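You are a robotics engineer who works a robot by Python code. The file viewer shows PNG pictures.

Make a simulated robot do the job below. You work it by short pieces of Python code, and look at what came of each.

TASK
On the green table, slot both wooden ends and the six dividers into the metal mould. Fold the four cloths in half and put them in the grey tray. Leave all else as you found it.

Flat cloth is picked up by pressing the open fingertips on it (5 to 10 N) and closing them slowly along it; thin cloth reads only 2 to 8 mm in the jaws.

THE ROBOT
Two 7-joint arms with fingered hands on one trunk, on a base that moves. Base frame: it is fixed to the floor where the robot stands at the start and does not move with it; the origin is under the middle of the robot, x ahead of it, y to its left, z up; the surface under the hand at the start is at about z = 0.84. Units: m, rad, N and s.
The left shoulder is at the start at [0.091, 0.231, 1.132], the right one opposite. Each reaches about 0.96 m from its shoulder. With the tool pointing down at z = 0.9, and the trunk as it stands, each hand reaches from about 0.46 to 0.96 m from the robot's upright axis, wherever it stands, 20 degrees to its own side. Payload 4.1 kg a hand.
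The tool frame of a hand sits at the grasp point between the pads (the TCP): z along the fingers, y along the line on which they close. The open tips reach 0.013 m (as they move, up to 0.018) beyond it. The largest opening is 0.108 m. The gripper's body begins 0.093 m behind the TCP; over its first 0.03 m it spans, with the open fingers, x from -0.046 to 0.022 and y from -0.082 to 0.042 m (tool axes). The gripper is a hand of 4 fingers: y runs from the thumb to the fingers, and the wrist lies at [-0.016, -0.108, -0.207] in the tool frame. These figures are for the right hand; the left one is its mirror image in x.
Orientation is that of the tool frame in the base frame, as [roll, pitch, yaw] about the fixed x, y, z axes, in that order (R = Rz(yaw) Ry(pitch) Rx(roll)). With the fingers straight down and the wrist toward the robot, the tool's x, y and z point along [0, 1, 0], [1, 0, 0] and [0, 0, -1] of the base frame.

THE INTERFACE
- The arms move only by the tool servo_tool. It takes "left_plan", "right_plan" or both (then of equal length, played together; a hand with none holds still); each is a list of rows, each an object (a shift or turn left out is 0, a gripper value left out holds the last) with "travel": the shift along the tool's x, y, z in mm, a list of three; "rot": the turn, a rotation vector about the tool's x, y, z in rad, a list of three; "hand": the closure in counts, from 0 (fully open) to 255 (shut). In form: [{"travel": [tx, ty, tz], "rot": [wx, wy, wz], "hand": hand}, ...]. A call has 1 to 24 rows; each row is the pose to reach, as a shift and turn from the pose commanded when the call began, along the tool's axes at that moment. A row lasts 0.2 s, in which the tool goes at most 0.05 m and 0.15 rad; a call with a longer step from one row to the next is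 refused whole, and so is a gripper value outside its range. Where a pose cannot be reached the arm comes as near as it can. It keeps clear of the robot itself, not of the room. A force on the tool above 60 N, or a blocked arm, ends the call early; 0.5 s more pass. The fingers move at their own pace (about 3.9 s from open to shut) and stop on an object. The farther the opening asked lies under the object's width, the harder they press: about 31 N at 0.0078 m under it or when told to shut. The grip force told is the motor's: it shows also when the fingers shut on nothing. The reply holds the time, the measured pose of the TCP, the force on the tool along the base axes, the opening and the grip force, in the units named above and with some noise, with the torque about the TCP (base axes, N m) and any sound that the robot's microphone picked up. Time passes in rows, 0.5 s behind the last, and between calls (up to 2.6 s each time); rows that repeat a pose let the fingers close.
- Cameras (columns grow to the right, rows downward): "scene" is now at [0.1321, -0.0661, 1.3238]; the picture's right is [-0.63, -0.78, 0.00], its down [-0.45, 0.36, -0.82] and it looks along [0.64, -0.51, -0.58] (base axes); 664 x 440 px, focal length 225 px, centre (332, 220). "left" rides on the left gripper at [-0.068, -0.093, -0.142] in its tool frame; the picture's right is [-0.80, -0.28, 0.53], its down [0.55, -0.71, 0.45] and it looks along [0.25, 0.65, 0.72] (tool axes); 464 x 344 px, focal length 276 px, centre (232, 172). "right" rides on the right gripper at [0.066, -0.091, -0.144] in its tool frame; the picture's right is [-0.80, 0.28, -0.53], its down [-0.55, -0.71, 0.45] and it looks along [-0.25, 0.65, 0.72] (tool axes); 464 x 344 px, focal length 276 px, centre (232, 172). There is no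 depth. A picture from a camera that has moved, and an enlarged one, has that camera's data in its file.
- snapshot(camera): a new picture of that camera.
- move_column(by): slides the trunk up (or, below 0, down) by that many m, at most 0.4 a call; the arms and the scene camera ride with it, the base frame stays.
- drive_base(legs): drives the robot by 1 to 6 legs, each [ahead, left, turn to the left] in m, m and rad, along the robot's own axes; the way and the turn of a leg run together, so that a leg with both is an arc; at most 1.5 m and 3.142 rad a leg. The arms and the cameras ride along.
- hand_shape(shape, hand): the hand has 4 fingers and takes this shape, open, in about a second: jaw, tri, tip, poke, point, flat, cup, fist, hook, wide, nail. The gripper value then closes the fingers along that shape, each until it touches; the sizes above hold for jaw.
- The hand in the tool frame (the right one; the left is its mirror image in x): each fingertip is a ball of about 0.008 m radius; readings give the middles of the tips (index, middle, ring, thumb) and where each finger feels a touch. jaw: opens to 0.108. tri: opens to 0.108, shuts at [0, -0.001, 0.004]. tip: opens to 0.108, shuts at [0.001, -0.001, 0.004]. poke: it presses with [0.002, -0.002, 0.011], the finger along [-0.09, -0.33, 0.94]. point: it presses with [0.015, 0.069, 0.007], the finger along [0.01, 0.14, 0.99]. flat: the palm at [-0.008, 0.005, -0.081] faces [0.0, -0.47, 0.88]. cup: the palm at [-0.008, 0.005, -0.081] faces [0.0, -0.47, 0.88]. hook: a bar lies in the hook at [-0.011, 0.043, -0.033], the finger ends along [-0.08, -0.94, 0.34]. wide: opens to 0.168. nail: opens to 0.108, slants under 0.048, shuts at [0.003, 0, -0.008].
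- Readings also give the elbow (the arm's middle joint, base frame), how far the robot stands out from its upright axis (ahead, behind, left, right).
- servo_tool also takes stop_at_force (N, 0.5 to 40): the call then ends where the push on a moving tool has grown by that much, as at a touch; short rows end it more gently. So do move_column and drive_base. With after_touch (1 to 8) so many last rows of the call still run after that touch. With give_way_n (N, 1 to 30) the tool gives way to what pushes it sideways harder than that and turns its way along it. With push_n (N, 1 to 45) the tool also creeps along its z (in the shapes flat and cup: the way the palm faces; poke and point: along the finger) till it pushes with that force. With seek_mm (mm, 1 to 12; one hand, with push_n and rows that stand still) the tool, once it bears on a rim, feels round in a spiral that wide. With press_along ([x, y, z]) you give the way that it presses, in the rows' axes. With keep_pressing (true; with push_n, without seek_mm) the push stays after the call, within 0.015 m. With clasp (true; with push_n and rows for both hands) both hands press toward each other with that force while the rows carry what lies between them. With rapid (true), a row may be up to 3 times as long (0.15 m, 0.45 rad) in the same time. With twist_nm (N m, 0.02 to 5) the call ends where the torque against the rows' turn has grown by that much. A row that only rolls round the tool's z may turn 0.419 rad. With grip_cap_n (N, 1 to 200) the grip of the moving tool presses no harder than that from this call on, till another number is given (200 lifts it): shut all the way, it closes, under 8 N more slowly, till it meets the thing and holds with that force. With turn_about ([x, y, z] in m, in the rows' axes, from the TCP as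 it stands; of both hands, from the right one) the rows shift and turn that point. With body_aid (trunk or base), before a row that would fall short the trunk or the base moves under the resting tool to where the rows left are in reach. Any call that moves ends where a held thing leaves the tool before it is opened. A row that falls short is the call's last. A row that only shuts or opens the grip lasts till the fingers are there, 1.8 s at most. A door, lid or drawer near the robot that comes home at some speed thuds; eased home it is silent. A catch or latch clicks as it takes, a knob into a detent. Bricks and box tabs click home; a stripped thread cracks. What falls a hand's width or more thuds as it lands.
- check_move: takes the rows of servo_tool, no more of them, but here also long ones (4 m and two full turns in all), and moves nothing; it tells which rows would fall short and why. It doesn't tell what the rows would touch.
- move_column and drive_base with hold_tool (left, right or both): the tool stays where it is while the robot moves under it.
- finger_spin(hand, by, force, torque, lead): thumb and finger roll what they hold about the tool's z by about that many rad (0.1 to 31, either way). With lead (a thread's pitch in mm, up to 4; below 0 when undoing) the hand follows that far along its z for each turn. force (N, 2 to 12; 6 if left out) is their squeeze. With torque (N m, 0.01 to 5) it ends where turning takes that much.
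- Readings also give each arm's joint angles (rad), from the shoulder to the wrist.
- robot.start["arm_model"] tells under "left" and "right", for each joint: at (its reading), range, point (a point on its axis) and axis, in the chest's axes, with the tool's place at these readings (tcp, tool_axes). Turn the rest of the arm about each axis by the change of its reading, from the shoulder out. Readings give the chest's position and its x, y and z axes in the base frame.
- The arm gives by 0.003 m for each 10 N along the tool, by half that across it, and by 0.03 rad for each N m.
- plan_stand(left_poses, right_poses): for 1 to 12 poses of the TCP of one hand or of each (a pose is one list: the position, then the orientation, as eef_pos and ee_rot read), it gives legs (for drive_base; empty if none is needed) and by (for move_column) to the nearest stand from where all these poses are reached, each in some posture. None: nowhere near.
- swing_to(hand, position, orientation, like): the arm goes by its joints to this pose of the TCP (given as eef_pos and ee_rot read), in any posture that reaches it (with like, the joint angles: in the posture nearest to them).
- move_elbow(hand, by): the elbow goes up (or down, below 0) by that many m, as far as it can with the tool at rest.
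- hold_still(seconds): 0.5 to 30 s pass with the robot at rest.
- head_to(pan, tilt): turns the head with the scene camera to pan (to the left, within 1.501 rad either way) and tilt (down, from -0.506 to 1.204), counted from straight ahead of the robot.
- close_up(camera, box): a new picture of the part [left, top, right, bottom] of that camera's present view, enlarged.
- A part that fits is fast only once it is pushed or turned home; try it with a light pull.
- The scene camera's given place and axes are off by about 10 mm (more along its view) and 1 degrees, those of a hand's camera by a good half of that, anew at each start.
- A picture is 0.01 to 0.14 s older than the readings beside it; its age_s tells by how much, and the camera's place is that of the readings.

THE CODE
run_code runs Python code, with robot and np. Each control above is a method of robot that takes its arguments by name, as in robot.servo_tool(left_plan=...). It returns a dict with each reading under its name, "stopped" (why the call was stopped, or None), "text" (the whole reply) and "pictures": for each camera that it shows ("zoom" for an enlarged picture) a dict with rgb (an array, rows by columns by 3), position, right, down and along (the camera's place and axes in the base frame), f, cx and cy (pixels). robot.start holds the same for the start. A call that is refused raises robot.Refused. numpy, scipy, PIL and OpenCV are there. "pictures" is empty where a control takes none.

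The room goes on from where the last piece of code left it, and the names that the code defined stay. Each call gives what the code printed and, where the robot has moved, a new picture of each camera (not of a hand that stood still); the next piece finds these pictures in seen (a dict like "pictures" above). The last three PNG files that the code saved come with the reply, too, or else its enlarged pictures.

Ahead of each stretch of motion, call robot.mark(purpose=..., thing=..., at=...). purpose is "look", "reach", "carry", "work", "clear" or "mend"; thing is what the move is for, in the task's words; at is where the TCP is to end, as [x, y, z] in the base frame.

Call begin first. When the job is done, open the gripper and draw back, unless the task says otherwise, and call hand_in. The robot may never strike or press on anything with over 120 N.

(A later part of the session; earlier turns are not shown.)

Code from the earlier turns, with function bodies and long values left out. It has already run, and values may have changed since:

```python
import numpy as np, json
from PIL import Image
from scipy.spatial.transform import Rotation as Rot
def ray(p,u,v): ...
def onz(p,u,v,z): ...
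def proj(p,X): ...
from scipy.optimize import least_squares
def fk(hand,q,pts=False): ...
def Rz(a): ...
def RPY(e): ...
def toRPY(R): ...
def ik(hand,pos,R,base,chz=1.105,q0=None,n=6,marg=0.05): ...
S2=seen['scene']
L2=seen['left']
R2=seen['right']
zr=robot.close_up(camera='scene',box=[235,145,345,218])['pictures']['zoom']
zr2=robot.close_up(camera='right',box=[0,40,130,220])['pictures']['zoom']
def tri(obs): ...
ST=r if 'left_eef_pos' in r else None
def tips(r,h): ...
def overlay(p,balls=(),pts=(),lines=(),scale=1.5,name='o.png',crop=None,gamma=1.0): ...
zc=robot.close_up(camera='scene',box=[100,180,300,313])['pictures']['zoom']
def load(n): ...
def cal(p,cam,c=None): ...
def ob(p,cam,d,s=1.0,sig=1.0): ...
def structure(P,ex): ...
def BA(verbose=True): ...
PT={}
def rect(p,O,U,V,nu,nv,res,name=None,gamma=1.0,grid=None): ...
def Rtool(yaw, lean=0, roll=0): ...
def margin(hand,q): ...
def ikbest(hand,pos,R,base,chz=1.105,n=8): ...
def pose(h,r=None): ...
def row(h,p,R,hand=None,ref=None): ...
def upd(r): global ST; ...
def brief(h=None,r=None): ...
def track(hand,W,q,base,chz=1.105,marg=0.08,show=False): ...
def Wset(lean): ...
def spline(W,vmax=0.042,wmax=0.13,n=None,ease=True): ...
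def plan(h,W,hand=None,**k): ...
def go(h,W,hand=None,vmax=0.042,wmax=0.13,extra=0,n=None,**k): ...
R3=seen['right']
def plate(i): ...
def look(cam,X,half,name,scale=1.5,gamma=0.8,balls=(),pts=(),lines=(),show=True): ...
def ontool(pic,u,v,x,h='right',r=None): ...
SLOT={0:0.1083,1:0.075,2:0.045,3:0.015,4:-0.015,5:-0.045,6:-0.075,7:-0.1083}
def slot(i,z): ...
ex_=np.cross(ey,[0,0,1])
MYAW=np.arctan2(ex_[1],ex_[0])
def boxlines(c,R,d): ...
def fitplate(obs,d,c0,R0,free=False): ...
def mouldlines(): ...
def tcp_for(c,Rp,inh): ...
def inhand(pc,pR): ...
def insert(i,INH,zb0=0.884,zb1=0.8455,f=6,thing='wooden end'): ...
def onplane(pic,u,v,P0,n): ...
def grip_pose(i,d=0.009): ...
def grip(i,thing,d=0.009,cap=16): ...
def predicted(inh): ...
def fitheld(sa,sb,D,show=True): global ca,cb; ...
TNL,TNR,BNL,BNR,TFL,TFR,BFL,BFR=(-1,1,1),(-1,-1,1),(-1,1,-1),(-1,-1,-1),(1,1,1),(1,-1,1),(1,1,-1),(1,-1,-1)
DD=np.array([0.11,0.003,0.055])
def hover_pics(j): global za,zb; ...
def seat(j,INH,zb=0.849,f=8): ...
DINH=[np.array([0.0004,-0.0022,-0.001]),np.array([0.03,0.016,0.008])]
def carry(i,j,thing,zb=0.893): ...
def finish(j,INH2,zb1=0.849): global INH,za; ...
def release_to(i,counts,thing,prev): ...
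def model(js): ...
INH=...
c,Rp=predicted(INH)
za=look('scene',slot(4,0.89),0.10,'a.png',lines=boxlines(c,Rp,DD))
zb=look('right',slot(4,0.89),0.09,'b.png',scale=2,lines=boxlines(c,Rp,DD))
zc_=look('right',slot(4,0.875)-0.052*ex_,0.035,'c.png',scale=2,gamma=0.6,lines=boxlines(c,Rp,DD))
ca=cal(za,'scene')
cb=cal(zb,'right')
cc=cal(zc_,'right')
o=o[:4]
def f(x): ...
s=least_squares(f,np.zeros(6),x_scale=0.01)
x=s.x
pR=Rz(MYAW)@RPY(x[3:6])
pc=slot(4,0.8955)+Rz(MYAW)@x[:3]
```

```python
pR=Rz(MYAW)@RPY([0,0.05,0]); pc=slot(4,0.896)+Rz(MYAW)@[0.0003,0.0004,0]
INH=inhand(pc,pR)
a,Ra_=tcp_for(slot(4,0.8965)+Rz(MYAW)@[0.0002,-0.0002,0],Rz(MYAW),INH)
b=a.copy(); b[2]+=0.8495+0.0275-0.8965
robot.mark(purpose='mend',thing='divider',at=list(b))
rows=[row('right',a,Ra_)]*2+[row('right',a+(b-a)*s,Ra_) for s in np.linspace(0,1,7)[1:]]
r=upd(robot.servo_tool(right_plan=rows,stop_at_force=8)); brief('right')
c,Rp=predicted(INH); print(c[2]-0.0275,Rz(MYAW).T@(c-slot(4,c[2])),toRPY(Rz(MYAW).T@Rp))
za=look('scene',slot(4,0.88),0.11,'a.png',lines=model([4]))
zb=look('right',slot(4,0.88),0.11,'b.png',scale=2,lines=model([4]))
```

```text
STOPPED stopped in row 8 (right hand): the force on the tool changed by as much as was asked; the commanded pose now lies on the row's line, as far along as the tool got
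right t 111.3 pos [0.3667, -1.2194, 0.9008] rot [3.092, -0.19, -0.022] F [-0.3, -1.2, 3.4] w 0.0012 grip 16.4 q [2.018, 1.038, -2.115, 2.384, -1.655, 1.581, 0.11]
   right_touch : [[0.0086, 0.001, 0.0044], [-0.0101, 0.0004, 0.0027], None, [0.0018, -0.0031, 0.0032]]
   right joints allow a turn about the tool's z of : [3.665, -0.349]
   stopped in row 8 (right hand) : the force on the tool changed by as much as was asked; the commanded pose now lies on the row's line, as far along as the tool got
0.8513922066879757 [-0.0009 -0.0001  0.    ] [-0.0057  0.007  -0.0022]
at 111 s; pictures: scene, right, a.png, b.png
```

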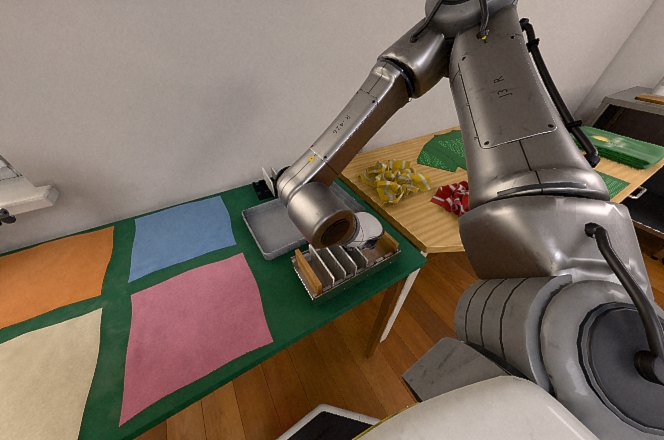

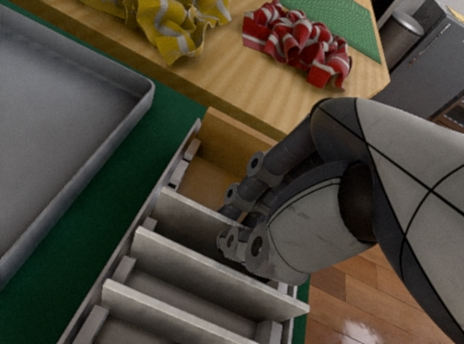

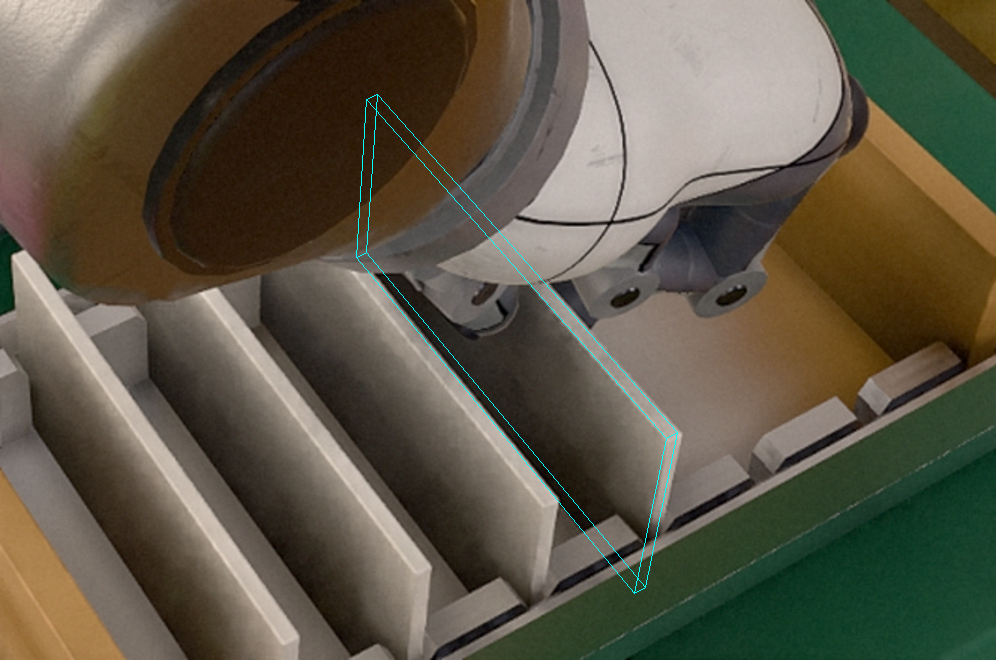

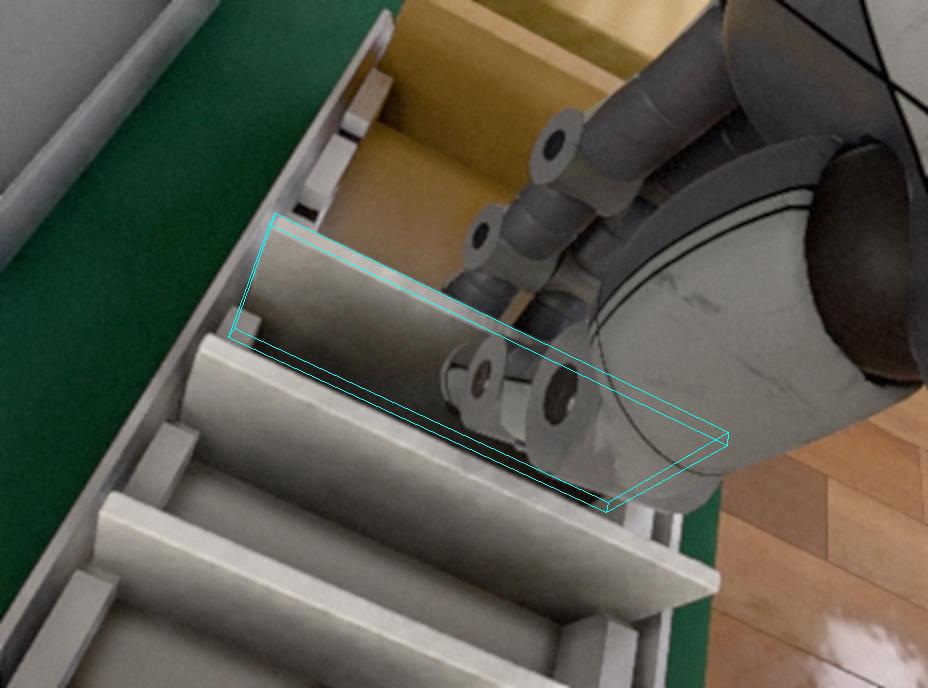

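```python
DINH[1]=np.array([0.04,0.010,0.0])
release_to(2,225,'divider','divider')
zc_=look('scene',slot(3,0.88),0.17,'c.png',lines=model([0,1,2,3,4,7]))
if grip(2,'divider',d=0.008):
    INH=carry(2,5,'divider'); hover_pics(5)
```

```text
right t 112.8 pos [0.3666, -1.2196, 0.9003] rot [3.092, -0.19, -0.022] F [-1.0, -1.1, 1.6] w 0.0128 grip 0.0 q [2.016, 1.037, -2.115, 2.384, -1.655, 1.581, 0.11]
   left_mean force : [0.48, 0.82, -0.53]
   right_mean force : [-0.7, -1.09, 2.43]
   right joints allow a turn about the tool's z of : [3.665, -0.349]
13 every row is in reach
right t 116.0 pos [0.7684, -1.1861, 0.9281] rot [-3.138, -0.148, -0.088] F [-0.7, -2.0, 1.5] w 0.0113 grip 0.0 q [1.773, 0.555, -1.988, 0.679, -1.518, 1.564, -1.044]
   right joints allow a turn about the tool's z of : [0.349, -1.92]
right t 117.6 pos [0.7683, -1.185, 0.9018] rot [-3.14, -0.152, -0.088] F [-0.5, -1.2, 2.6] w 0.0113 grip 0.0 q [1.74, 0.541, -1.991, 0.682, -1.529, 1.534, -1.014]
   right joints allow a turn about the tool's z of : [0.349, -1.745]
right t 118.5 pos [0.7682, -1.1849, 0.9016] rot [-3.14, -0.152, -0.088] F [-1.0, -0.9, 2.1] w 0.0 grip 15.8 q [1.74, 0.541, -1.991, 0.681, -1.529, 1.534, -1.014]
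   left_mean force : [0.99, -0.03, -0.52]
   right_mean force : [-0.66, -1.08, 2.9]
   right_touch : [[0.009, 0.0013, 0.0053], [-0.0093, 0.0019, 0.0045], None, [0.0011, -0.0021, 0.0029]]
   right joints allow a turn about the tool's z of : [0.349, -1.745]
[[0.0085, 0.0066, 0.0051], [-0.0087, 0.0081, 0.0031], [-0.0275, -0.0076, -0.0609], [0.0013, -0.0093, 0.0042]]
16 every row is in reach
right t 123.0 pos [0.3678, -1.248, 0.9418] rot [3.099, -0.145, -0.027] F [-0.9, -0.5, 0.2] w 0.0 grip 15.7 q [2.122, 1.218, -2.131, 2.368, -1.6, 1.63, -0.122]
   right_touch : [[0.0104, 0.0019, 0.0038], [-0.0093, 0.0023, 0.0036], None, [0.0015, -0.0021, 0.0029]]
   right joints allow a turn about the tool's z of : [3.84, -0.349]
[[0.0096, 0.0068, 0.0052], [-0.0103, 0.0077, 0.0032], [-0.0276, -0.0035, -0.0713], [0.0017, -0.0078, 0.0028]]
scene [[685.0, 369.0], [697.0, 363.0], [642.0, 541.0], [653.0, 535.0]] hand [[298.0, 177.0], [292.0, 188.0], [237.0, 304.0], [630.0, 496.0]]
at 123 s; pictures: scene, right, c.png, a.png, b.png
```

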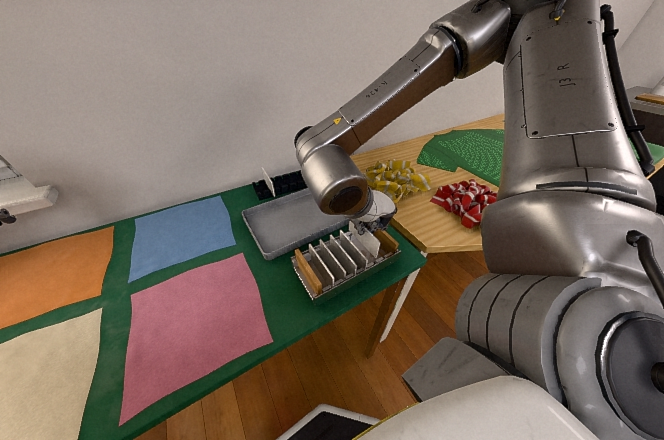

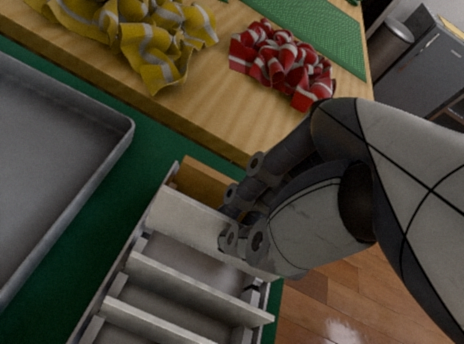

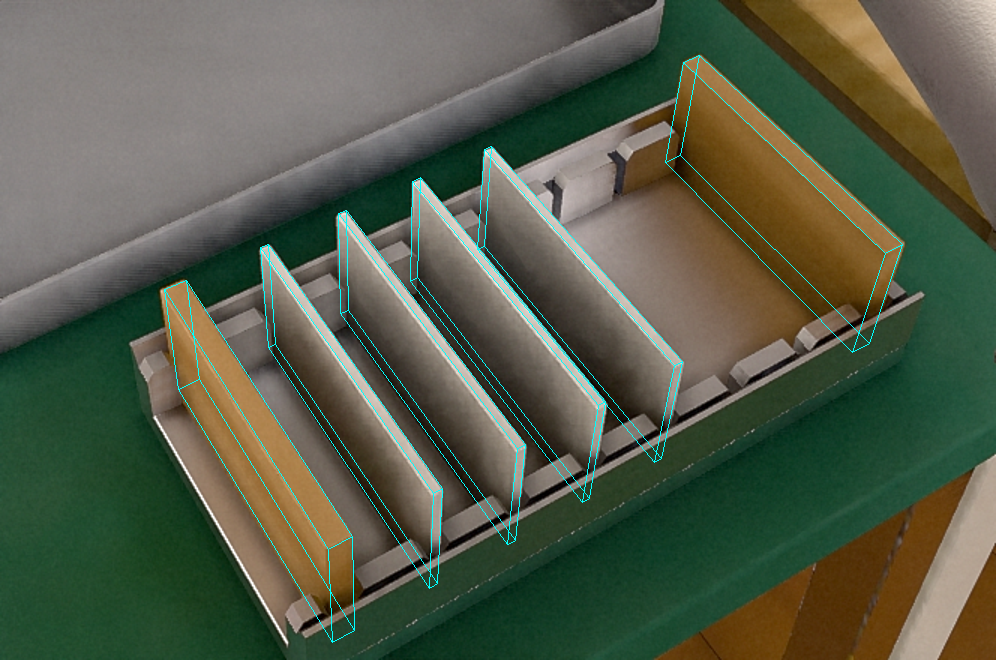

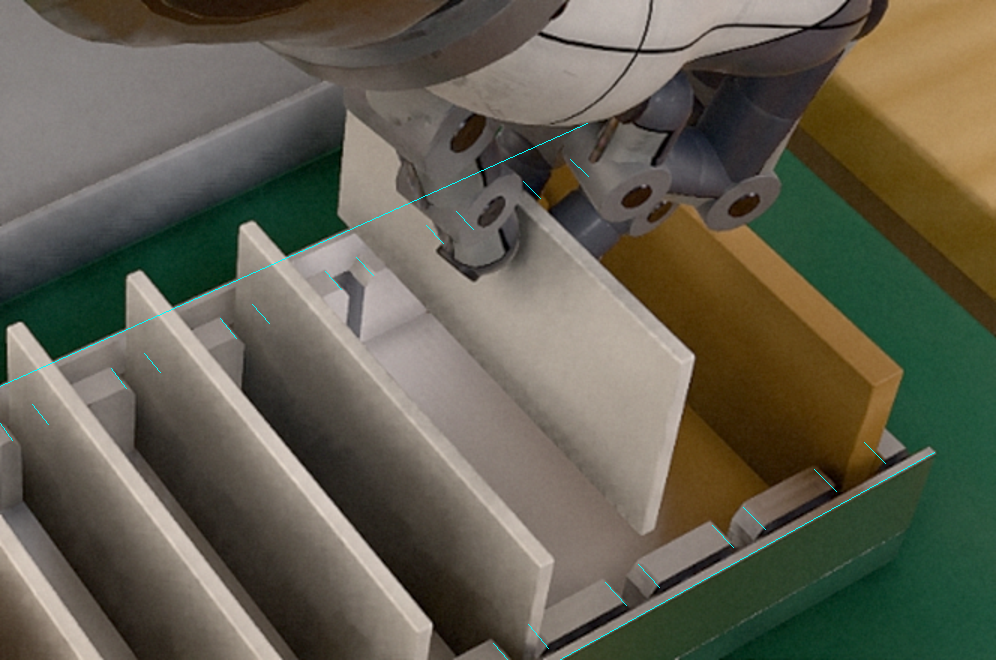

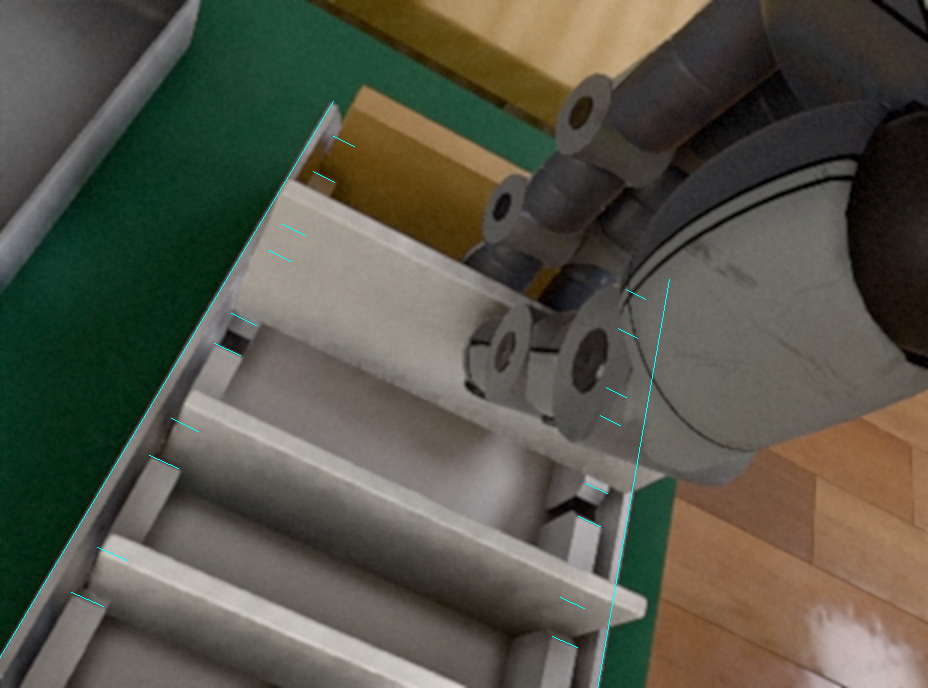

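```python
INH2=fitheld({TNL:(682,362),TNR:(695,356),BNL:(642,535),BNR:(654,529),BFL:(338,215)},{TFR:(291,179),TFL:(285,190),BFL:(233,306),BNL:(626,494)},DD,show=False)
print(INH2[0],toRPY(INH2[1]))
SLOT0=dict(SLOT); SLOT[5]-=0.0004; SLOT[6]-=0.0004
zb_=finish(5,INH2,zb1=0.8495)
```

```text
res [ 0.5  0.2 -0.3  0.2  0.2  0.4 -0.5  0.3  0.  -0.3 -0.2 -0.4 -0.5 -0.1
 -0.5 -0.   1.4 -0.8]
[ 0.3692 -1.2474  0.9201] rpy rel [-0.0069  0.0041  0.0098] shift [0.0009 0.0003 0.0002]
[-0.0018 -0.0015  0.0216] [-3.1037 -0.1484 -0.0187]
STOPPED stopped in row 11 (right hand): the force on the tool changed by as much as was asked; the commanded pose now lies on the row's line, as far along as the tool got
right t 126.0 pos [0.3657, -1.2491, 0.9008] rot [3.108, -0.148, -0.037] F [-0.9, -0.3, 1.8] w 0.0 grip 16.2 q [2.014, 1.166, -2.143, 2.374, -1.682, 1.583, -0.023]
   right_touch : [[0.0095, 0.002, 0.0039], [-0.0097, 0.0018, 0.0036], None, [0.0011, -0.0024, 0.0026]]
   right joints allow a turn about the tool's z of : [3.84, -0.349]
   stopped in row 11 (right hand) : the force on the tool changed by as much as was asked; the commanded pose now lies on the row's line, as far along as the tool got
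bottom z 0.8516424624803266 rel [-0.0003 -0.0001  0.    ]
at 126 s; pictures: scene, right, c.png
```

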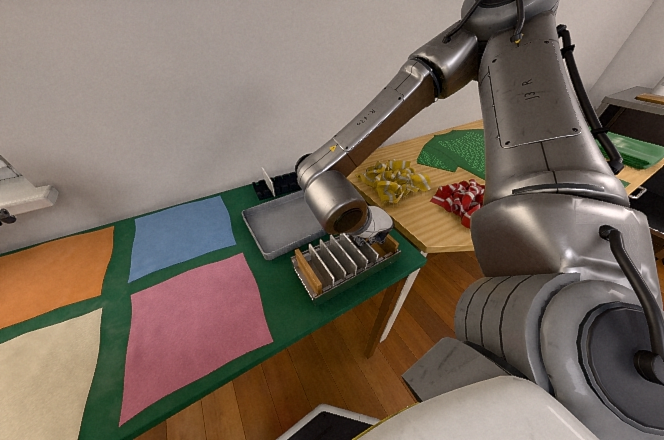

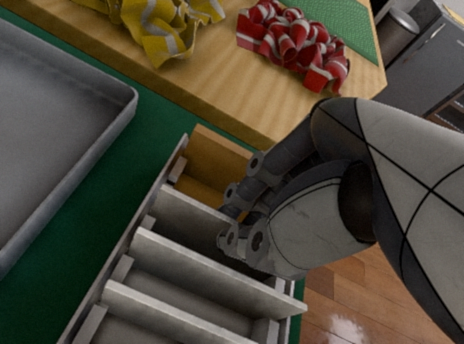

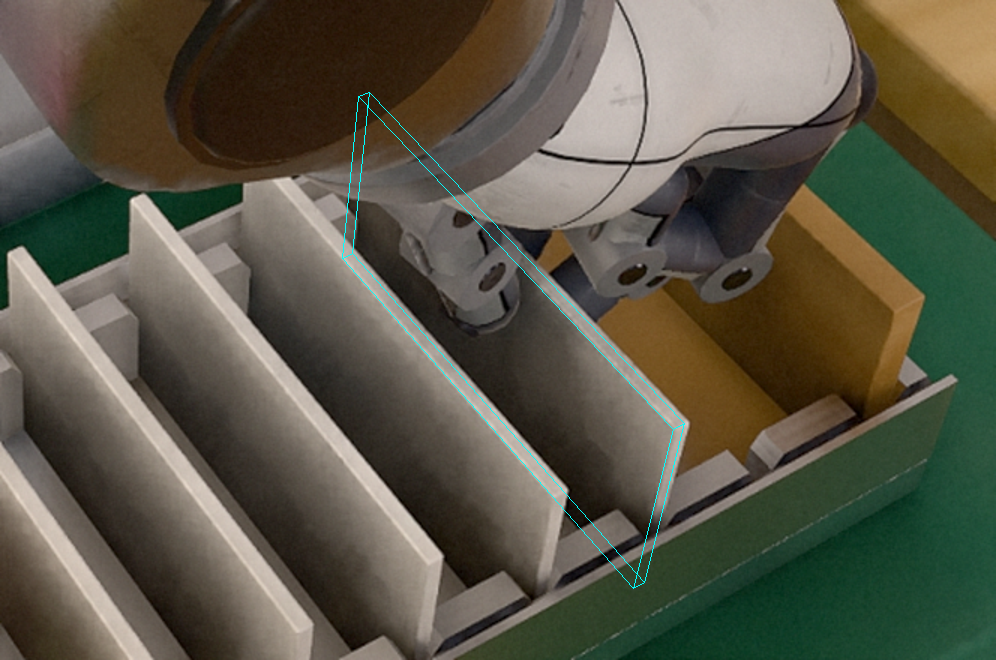

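```python
release_to(1,225,'divider','divider')
zc_=look('scene',slot(3,0.88),0.17,'c.png',lines=model([0,1,2,3,4,5,7]))
if grip(1,'divider',d=0.0065):
    INH=carry(1,6,'divider'); hover_pics(6)
```

```text
right t 127.5 pos [0.3658, -1.2484, 0.9003] rot [3.108, -0.148, -0.037] F [-1.0, -1.0, 1.5] w 0.0133 grip 0.1 q [2.012, 1.162, -2.142, 2.374, -1.682, 1.583, -0.021]
   left_mean force : [0.41, 1.58, -0.61]
   right_mean force : [-0.87, -0.62, 1.76]
   right joints allow a turn about the tool's z of : [3.84, -0.349]
13 every row is in reach
right t 131.2 pos [0.7719, -1.1567, 0.927] rot [3.138, -0.15, -0.087] F [-0.6, 0.4, 1.1] w 0.0139 grip 0.1 q [1.772, 0.485, -1.979, 0.616, -1.517, 1.59, -1.04]
   right joints allow a turn about the tool's z of : [0.175, -1.92]
right t 133.3 pos [0.7698, -1.1554, 0.9036] rot [-3.138, -0.154, -0.088] F [-0.1, -0.9, 1.5] w 0.0139 grip 0.0 q [1.744, 0.483, -1.979, 0.637, -1.522, 1.562, -1.005]
   right joints allow a turn about the tool's z of : [0.175, -1.92]
right t 135.0 pos [0.7698, -1.1556, 0.9037] rot [-3.14, -0.152, -0.088] F [-0.3, -1.2, 1.6] w 0.0 grip 16.4 q [1.744, 0.483, -1.979, 0.637, -1.522, 1.562, -1.007]
   left_mean force : [1.05, 1.86, -0.33]
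   right_mean force : [-0.16, -1.02, 1.77]
   right_touch : [[0.0096, 0.0017, 0.0029], [-0.0083, 0.0023, 0.004], None, [0.001, -0.0017, 0.003]]
   right joints allow a turn about the tool's z of : [0.175, -1.92]
[[0.0094, 0.0084, 0.004], [-0.0079, 0.0064, 0.0041], [-0.0267, -0.0062, -0.066], [0.0005, -0.0071, 0.0026]]
16 every row is in reach
right t 139.4 pos [0.3656, -1.2789, 0.9448] rot [3.105, -0.136, -0.028] F [-0.2, -1.5, 0.8] w 0.0006 grip 16.0 q [2.124, 1.347, -2.143, 2.375, -1.658, 1.66, -0.234]
   right_touch : [[0.0101, 0.0028, 0.004], [-0.0108, 0.001, 0.0031], None, [0.0015, -0.0021, 0.0029]]
   right joints allow a turn about the tool's z of : [4.014, -0.349]
[[0.0101, 0.0077, 0.004], [-0.0098, 0.0061, 0.0037], [-0.0268, -0.0048, -0.0713], [0.0008, -0.0079, 0.0026]]
scene [[698.0, 357.0], [710.0, 351.0], [649.0, 534.0], [659.0, 528.0]] hand [[300.0, 176.0], [293.0, 188.0], [239.0, 303.0], [634.0, 496.0]]
at 139 s; pictures: scene, right, c.png, a.png, b.png
```

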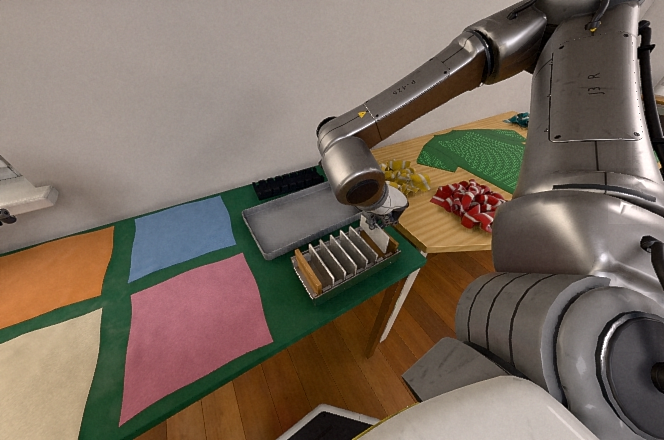

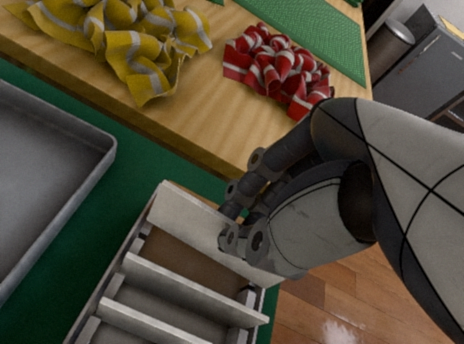

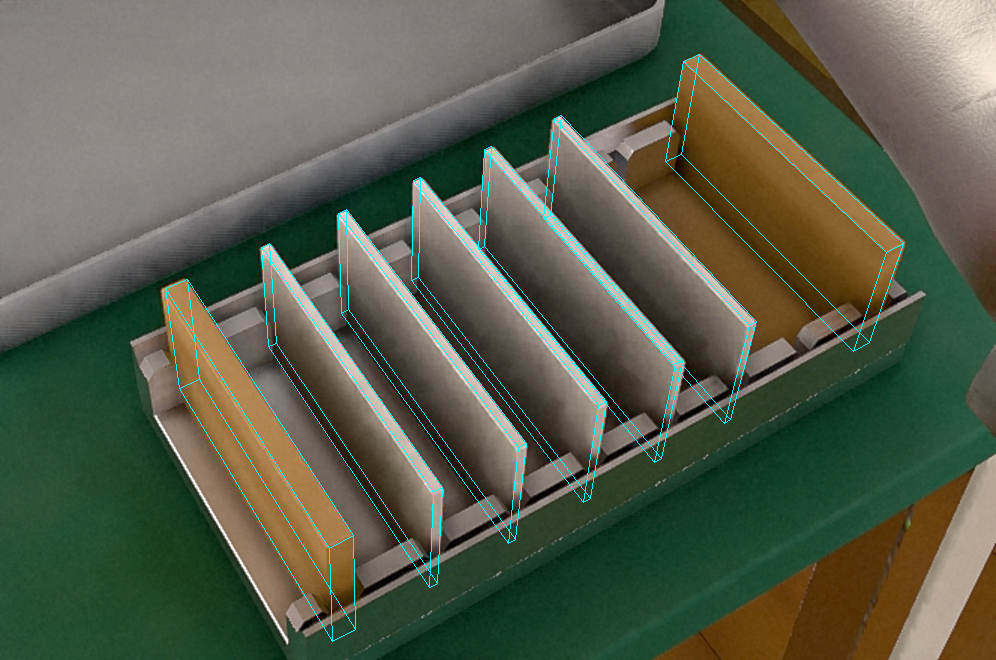

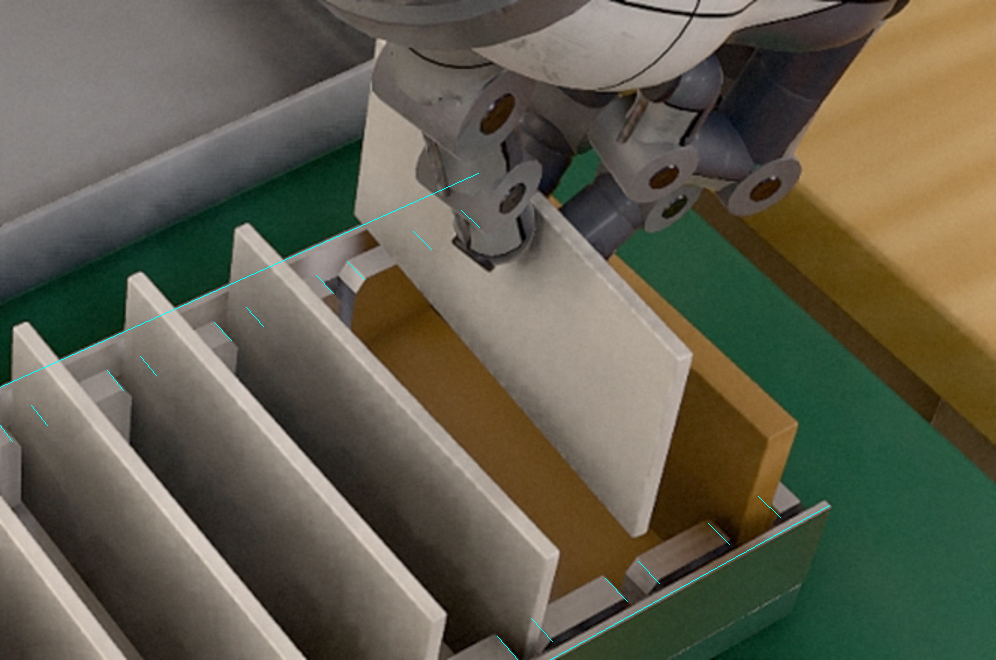

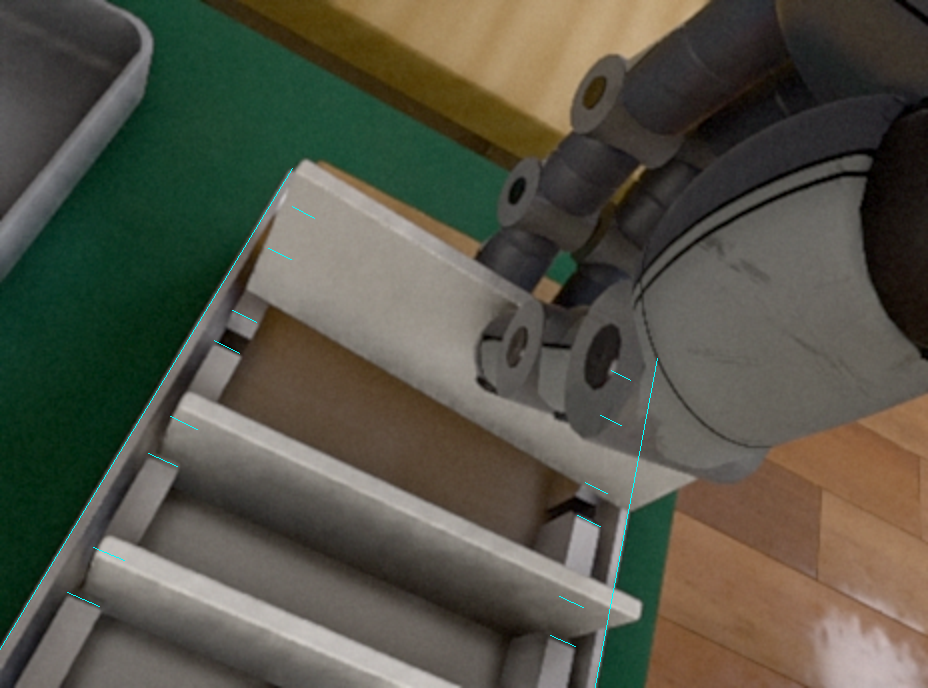

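```python
INH2=fitheld({TNL:(680,361),TNR:(692,355),BNL:(634,538),BNR:(646,532),BFL:(355,216)},{TFR:(305,159),TFL:(297,171),BFL:(247,290),BNL:(628,512)},DD,show=False)
print(INH2[0],toRPY(INH2[1]))
zb_=finish(6,INH2,zb1=0.859)
zb=look('right',slot(6,0.9),0.09,'b.png',scale=2,lines=model([6]))
```

```text
res [-0.3 -0.8 -0.1 -0.1 -0.1  0.6 -0.4  1.2 -0.8 -0.1  0.2  0.7  0.3 -0.2
  0.2 -1.   0.8 -1.6]
[ 0.3677 -1.2788  0.92  ] rpy rel [-0.0028  0.0194 -0.0806] shift [ 0.0006 -0.0006 -0.0007]
[-0.0013 -0.001   0.0248] [-3.118  -0.1577  0.0724]
right t 142.3 pos [0.3642, -1.2788, 0.9111] rot [3.103, -0.16, 0.057] F [-1.1, 0.5, 1.5] w 0.0009 grip 16.1 q [2.058, 1.306, -2.175, 2.426, -1.789, 1.599, -0.175]
   right_touch : [[0.0099, 0.0019, 0.0026], [-0.0083, 0.0015, 0.0031], None, [0.0005, -0.0027, 0.0032]]
   right joints allow a turn about the tool's z of : [4.014, -0.175]
bottom z 0.8588687103195696 rel [ 0.0002 -0.0004  0.    ]
at 142 s; pictures: scene, right, c.png, b.png
```

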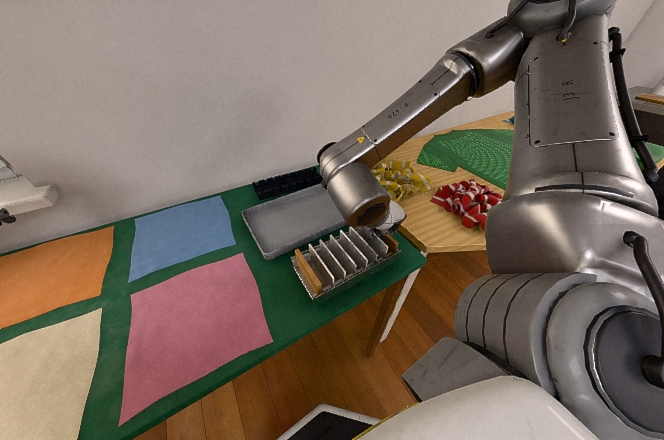

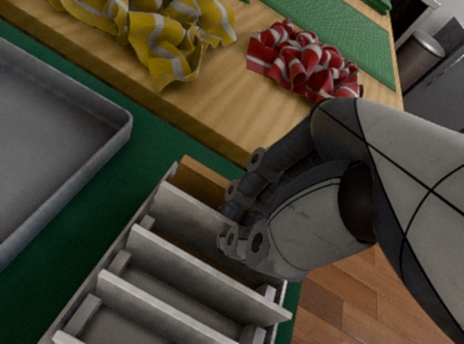

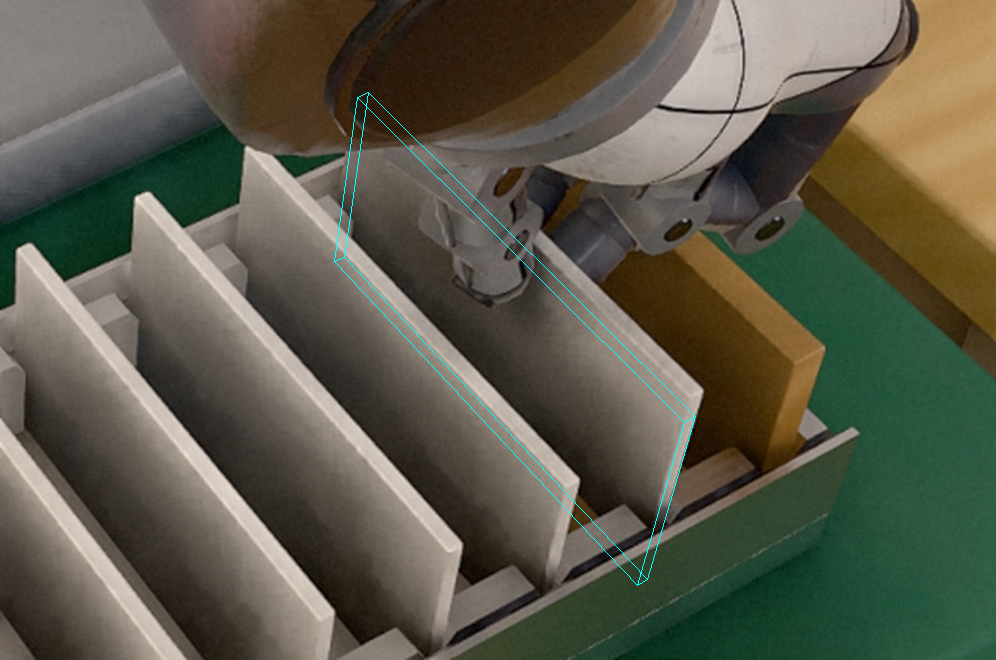

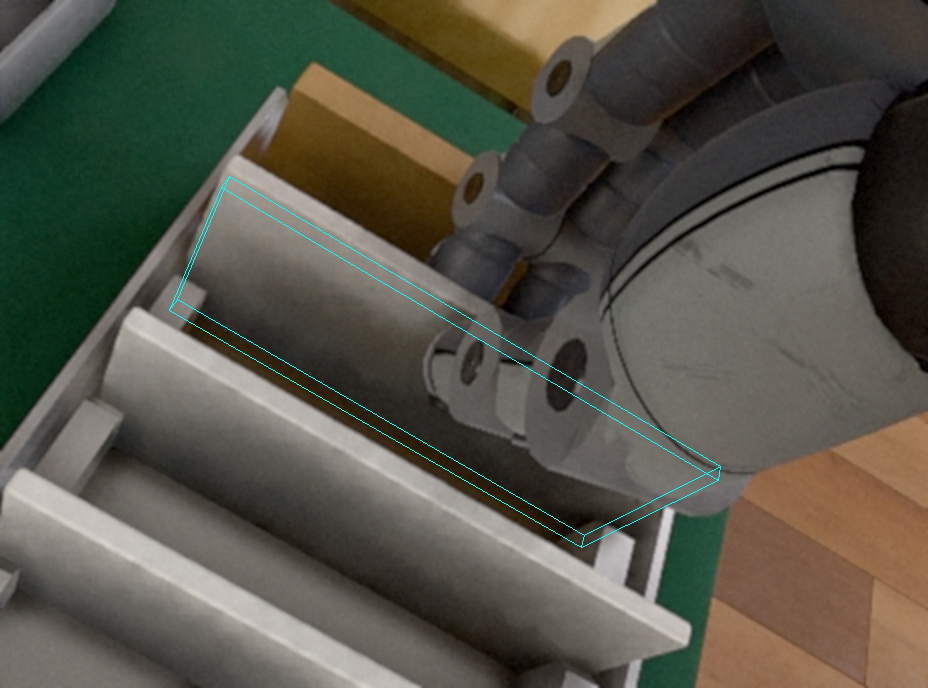

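```python
p,R=pose('right')
robot.mark(purpose='clear',thing='divider',at=list(p+[0,0,0.03]))
r=upd(robot.servo_tool(right_plan=[dict(hand=226)])); brief('right')
za=look('scene',slot(6,0.88),0.11,'a.png',lines=model([6]))
zb=look('right',slot(6,0.9),0.09,'b.png',scale=2,lines=model([6]))
```

```text
right t 144.2 pos [0.3643, -1.2788, 0.9113] rot [3.101, -0.16, 0.057] F [-0.9, 0.3, 1.9] w 0.0128 grip 0.0 q [2.058, 1.306, -2.175, 2.426, -1.789, 1.599, -0.175]
   left_mean force : [1.32, 1.09, -1.76]
   right_mean force : [-1.03, 0.26, 1.63]
   right joints allow a turn about the tool's z of : [4.014, -0.175]
at 144 s; pictures: scene, right, a.png, b.png
```

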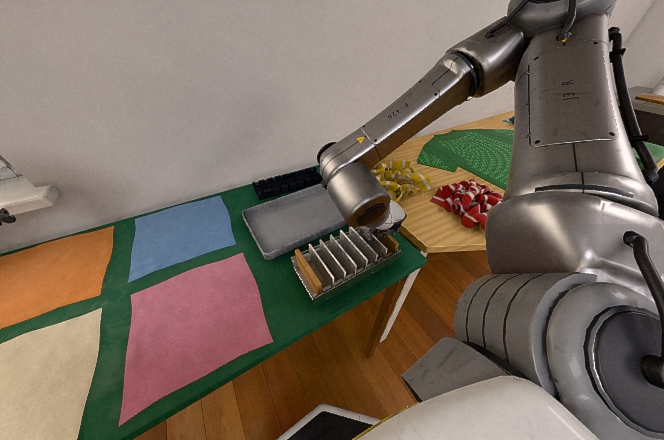

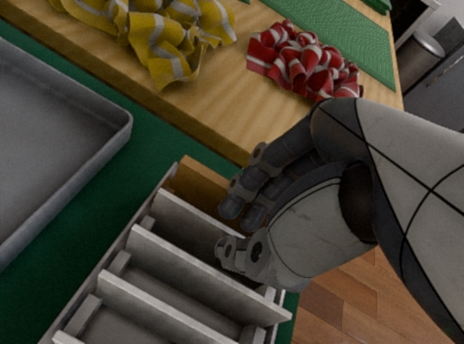

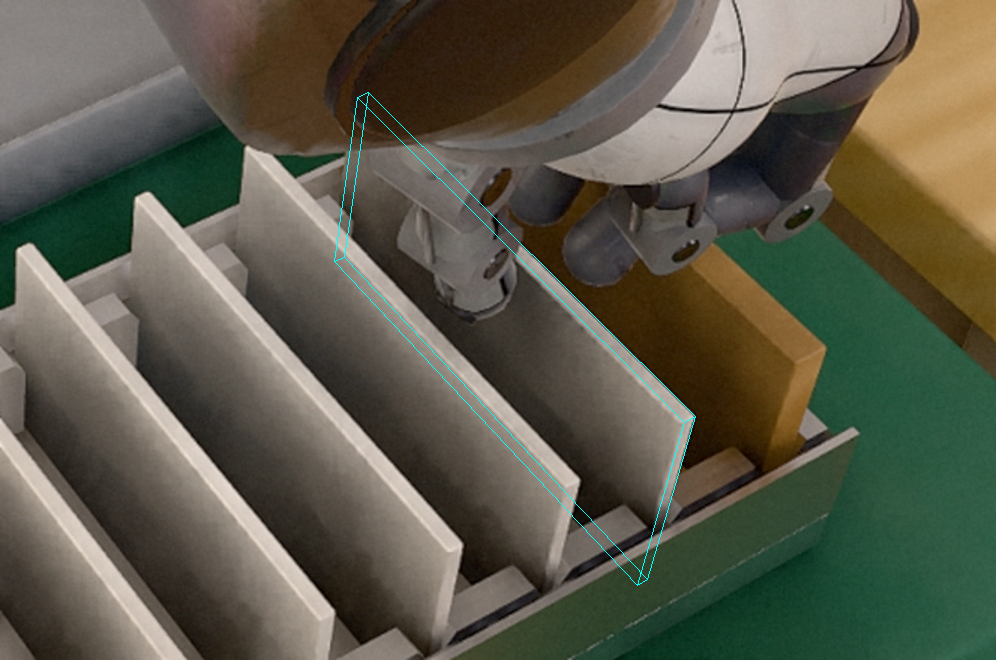

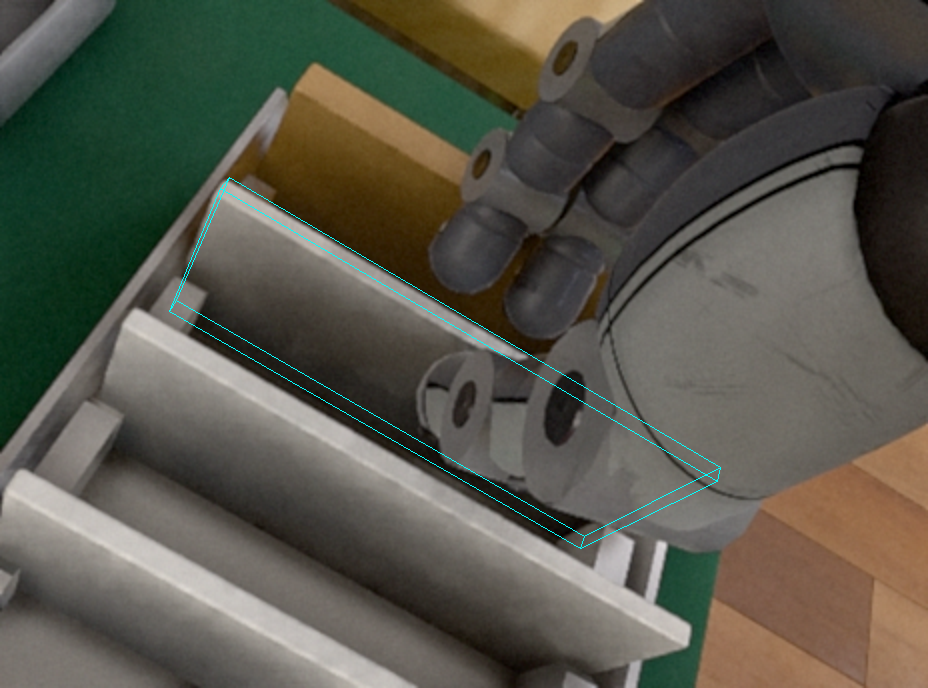

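```python
SLOT=SLOT0
c2=cal(S2,'scene'); cl=cal(L2,'left'); cr=cal(R2,'right'); c3=cal(R3,'right')
def top(p,z,x1=0.75,y1=-1.0,w=0.42,h=0.32,res=0.0008,gamma=0.8):
    return rect(p,[x1,y1,z],[0,-1,0],[-1,0,0],int(w/res),int(h/res),res,gamma=gamma)
ims=[top(p,0.875) for p in (c2,cl,cr,c3)]
Image.fromarray(np.vstack([np.hstack(ims[:2]),np.hstack(ims[2:])])).save('a.png')
print('corner FL',tri([(cal(zc,'scene'),702/1.5,163/1.5),(cl,584/2,447/2)]))
print('corner FR',tri([(cal(zr,'scene'),577,216),(cal(zr2,'right'),365,12)]))
```

```text
corner FL (array([ 0.6763, -1.0314,  0.8668]), [np.float64(0.0004), np.float64(0.0004)])
corner FR (array([ 0.679 , -1.3568,  0.8672]), [np.float64(0.0002), np.float64(0.0002)])
at 144 s; pictures: a.png
```

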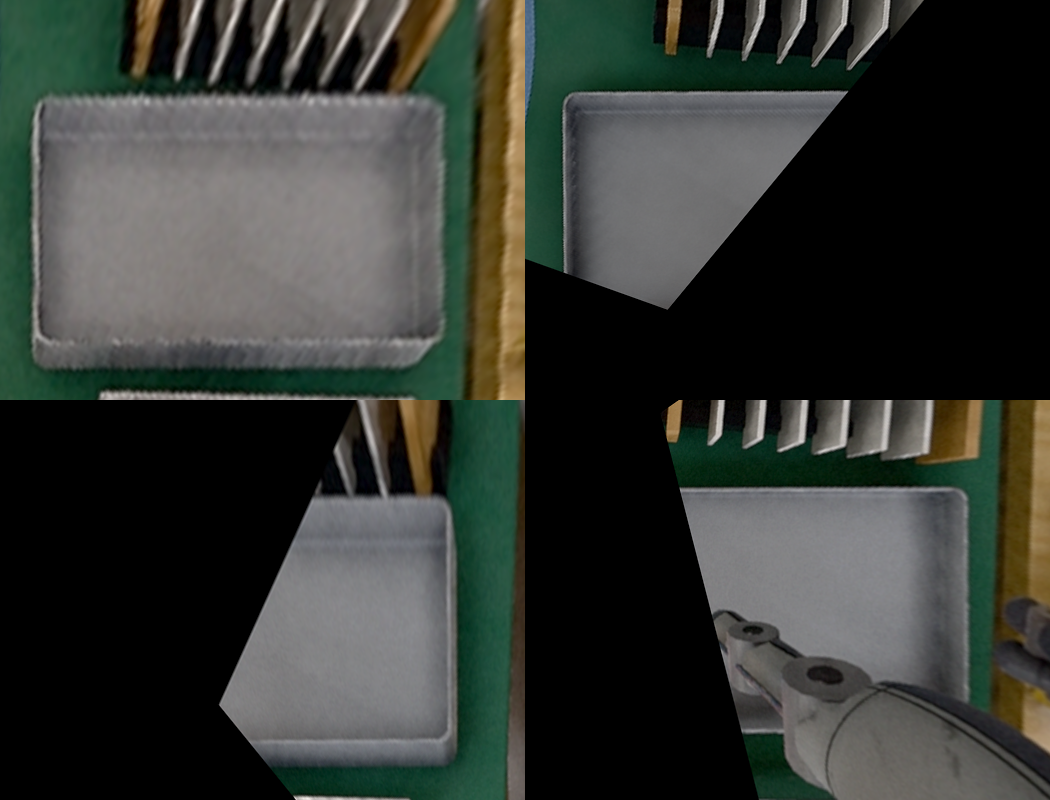

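```python
TRAY=np.array([0.581,-1.195])
CL={k:np.array([PT[k+str(i)][:2] for i in(1,2,3,4)]) for k in 'pbco'}
def cloth(k):
    C=CL[k]; c=C.mean(0); e=(C[0]+C[3]-C[1]-C[2]); e/=np.linalg.norm(e)
    return c,np.arctan2(-e[0],e[1])
for k in CL: print(k,cloth(k))
HS=0.095; SPL=0.15
def pair(c,th,z,lean=0.0,hs=None):
    hs=hs or HS; e=np.array([-np.sin(th),np.cos(th),0]); c=np.array([c[0],c[1],z])
    T=Rz(th)@Rot.from_euler('y',-lean).as_matrix()
    return dict(left=(c+e*hs,T@Rtool(np.pi/2-SPL)),right=(c-e*hs,T@Rtool(np.pi/2+SPL)))
print(pair([0.4,-0.8],0,0.85)['right'][1])
qA=np.array([1.85,0.8,-1.5,1.6,-1.7,1.5,-1.85])
def test(base,chz,Wp,margs=(0.3,0.15,0.05)):
    out={}
    for h in('left','right'):
        res=[]
        for w in Wp:
            best=None
            for m in margs:
                e,q=ik(h,*w[h],base,chz,q0=qA,n=1,marg=m)[0]
                if e<1e-3: best=m;break
            res.append(best if best else -round(float(e),3))
        out[h]=res
    return out
Wp=[pair(*cloth('p'),0.853),pair(*cloth('p'),1.02),pair(*cloth('b'),0.853),pair(*cloth('b'),1.02),pair([0.66,-1.195],0,1.0),pair([0.52,-1.195],0,0.86)]
for b in [(-0.033,-0.928,0),(-0.10,-0.928,0),(-0.10,-1.0,0)]:
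    for chz in (1.105,1.25):
        print(b,chz,test(b,chz,Wp))
```

```text
p (array([ 0.4255, -0.8547]), np.float64(-0.05434762732679274))
b (array([ 0.7159, -0.8654]), np.float64(-0.051870460840911736))
c (array([ 0.4374, -0.5561]), np.float64(-0.05453719359894067))
o (array([ 0.7264, -0.5666]), np.float64(-0.0595426110904376))
[[-0.1494  0.9888  0.    ]
 [ 0.9888  0.1494  0.    ]
 [ 0.      0.     -1.    ]]
(-0.033, -0.928, 0) 1.105 {'left': [0.05, 0.15, 0.3, 0.3, 0.3, 0.3], 'right': [0.15, 0.3, 0.3, 0.3, 0.15, 0.3]}
(-0.033, -0.928, 0) 1.25 {'left': [0.15, 0.05, 0.3, 0.3, 0.3, 0.3], 'right': [0.3, 0.15, 0.3, 0.3, 0.15, 0.3]}
(-0.1, -0.928, 0) 1.105 {'left': [0.3, 0.3, 0.15, 0.15, 0.3, 0.3], 'right': [0.3, 0.3, 0.3, 0.3, -0.01, 0.3]}
(-0.1, -0.928, 0) 1.25 {'left': [0.3, 0.3, 0.15, 0.15, 0.3, 0.3], 'right': [0.3, 0.3, 0.3, 0.3, 0.05, 0.3]}
(-0.1, -1.0, 0) 1.105 {'left': [0.3, 0.3, 0.05, 0.05, 0.3, 0.3], 'right': [0.3, 0.3, 0.3, 0.3, 0.15, 0.3]}
(-0.1, -1.0, 0) 1.25 {'left': [0.3, 0.3, -0.003, 0.05, 0.3, 0.3], 'right': [0.3, 0.3, 0.3, 0.3, 0.3, 0.3]}
at 144 s; pictures: none, as the robot has not moved
```

```python
def plan2(Wl,Wr,hand=None,vmax=0.045,wmax=0.14,n=None,starts=None):
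    st=starts or dict(left=pose('left'),right=pose('right'))
    N=n or max(len(spline([st['left']]+Wl,vmax,wmax)),len(spline([st['right']]+Wr,vmax,wmax)))
    out={}
    for h,W in(('left',Wl),('right',Wr)):
        S=spline([st[h]]+W,vmax,wmax,n=N)
        out[h+'_plan']=[row(h,p,R,None if hand is None else (hand(k) if callable(hand) else hand)) for k,(p,R,u) in enumerate(S)]
    return out
def ck2(P):
    t=robot.check_move(**P)['text']; t=[l for l in t.split('\n') if 'fingertips' not in l]; print(len(P['left_plan']),t); return all('every row' in l for l in t)
cP,thP=cloth('p')
G=pair(cP,thP,0.868)
p,R=pose('right')
Wr=[(p+[0,0,0.03],R),(p+[0.02,0.03,0.062],Rtool(0.3,0.12)),(np.array([0.42,-1.08,0.97]),Rtool(1.1,0.04)),(G['right'][0]+[0,-0.01,0.045],G['right'][1]),G['right']]
Wl=[(G['left'][0]+[0.03,0.02,0.07],G['left'][1]),G['left']]
P=plan2(Wl,Wr)
for k,rw in enumerate(P['right_plan']):
    if k>=2: rw['hand']=137
for rw in P['left_plan']: rw['hand']=137
ok=ck2(P)
```

```text
15 ['every row is in reach']
at 144 s; pictures: scene
```

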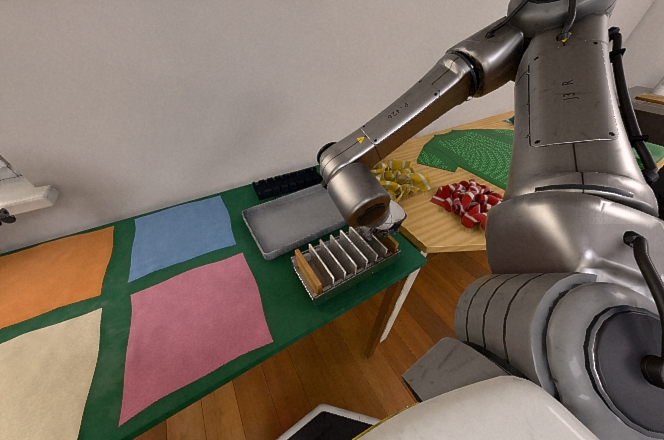

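```python
seq=[(Wl[0],Wr[1]),(Wl[0],Wr[2]),(G['left'],G['right'])]+[(w['left'],w['right']) for w in [pair(cP,thP,0.853),pair(cP,thP,1.03),pair([0.55,-1.0],-0.03,1.03),pair([0.65,-1.195],0,1.01),pair([0.6,-1.195],0,0.95),pair([0.52,-1.195],0,0.86),pair([0.52,-1.195],0,0.95),pair(*cloth('b'),0.95),pair(*cloth('b'),0.853),pair(*cloth('b'),1.03),pair([0.65,-1.195],0,1.01)]]
print(robot.check_move(left_plan=[row('left',*a) for a,b in seq],right_plan=[row('right',*b) for a,b in seq])['text'])
for rw in P['right_plan'][:4]: print(pose('right')[0]+pose('right')[1]@np.array(rw['travel'])/1000)
```

```text
every row is in reach
left fingertips at the last pose, as now bent (base frame): [[0.709, -1.119, 1.007], [0.713, -1.1, 1.007], [0.715, -1.083, 1.011], [0.591, -1.085, 1.008]]
right fingertips at the last pose, as now bent (base frame): [[0.661, -1.28, 1.006], [0.664, -1.298, 1.006], [0.647, -1.319, 1.071], [0.636, -1.293, 1.007]]
[ 0.3643 -1.2788  0.9333]
[ 0.3726 -1.2681  0.9637]
[ 0.383  -1.2516  0.973 ]
[ 0.3914 -1.2299  0.9732]
at 144 s; pictures: scene
```

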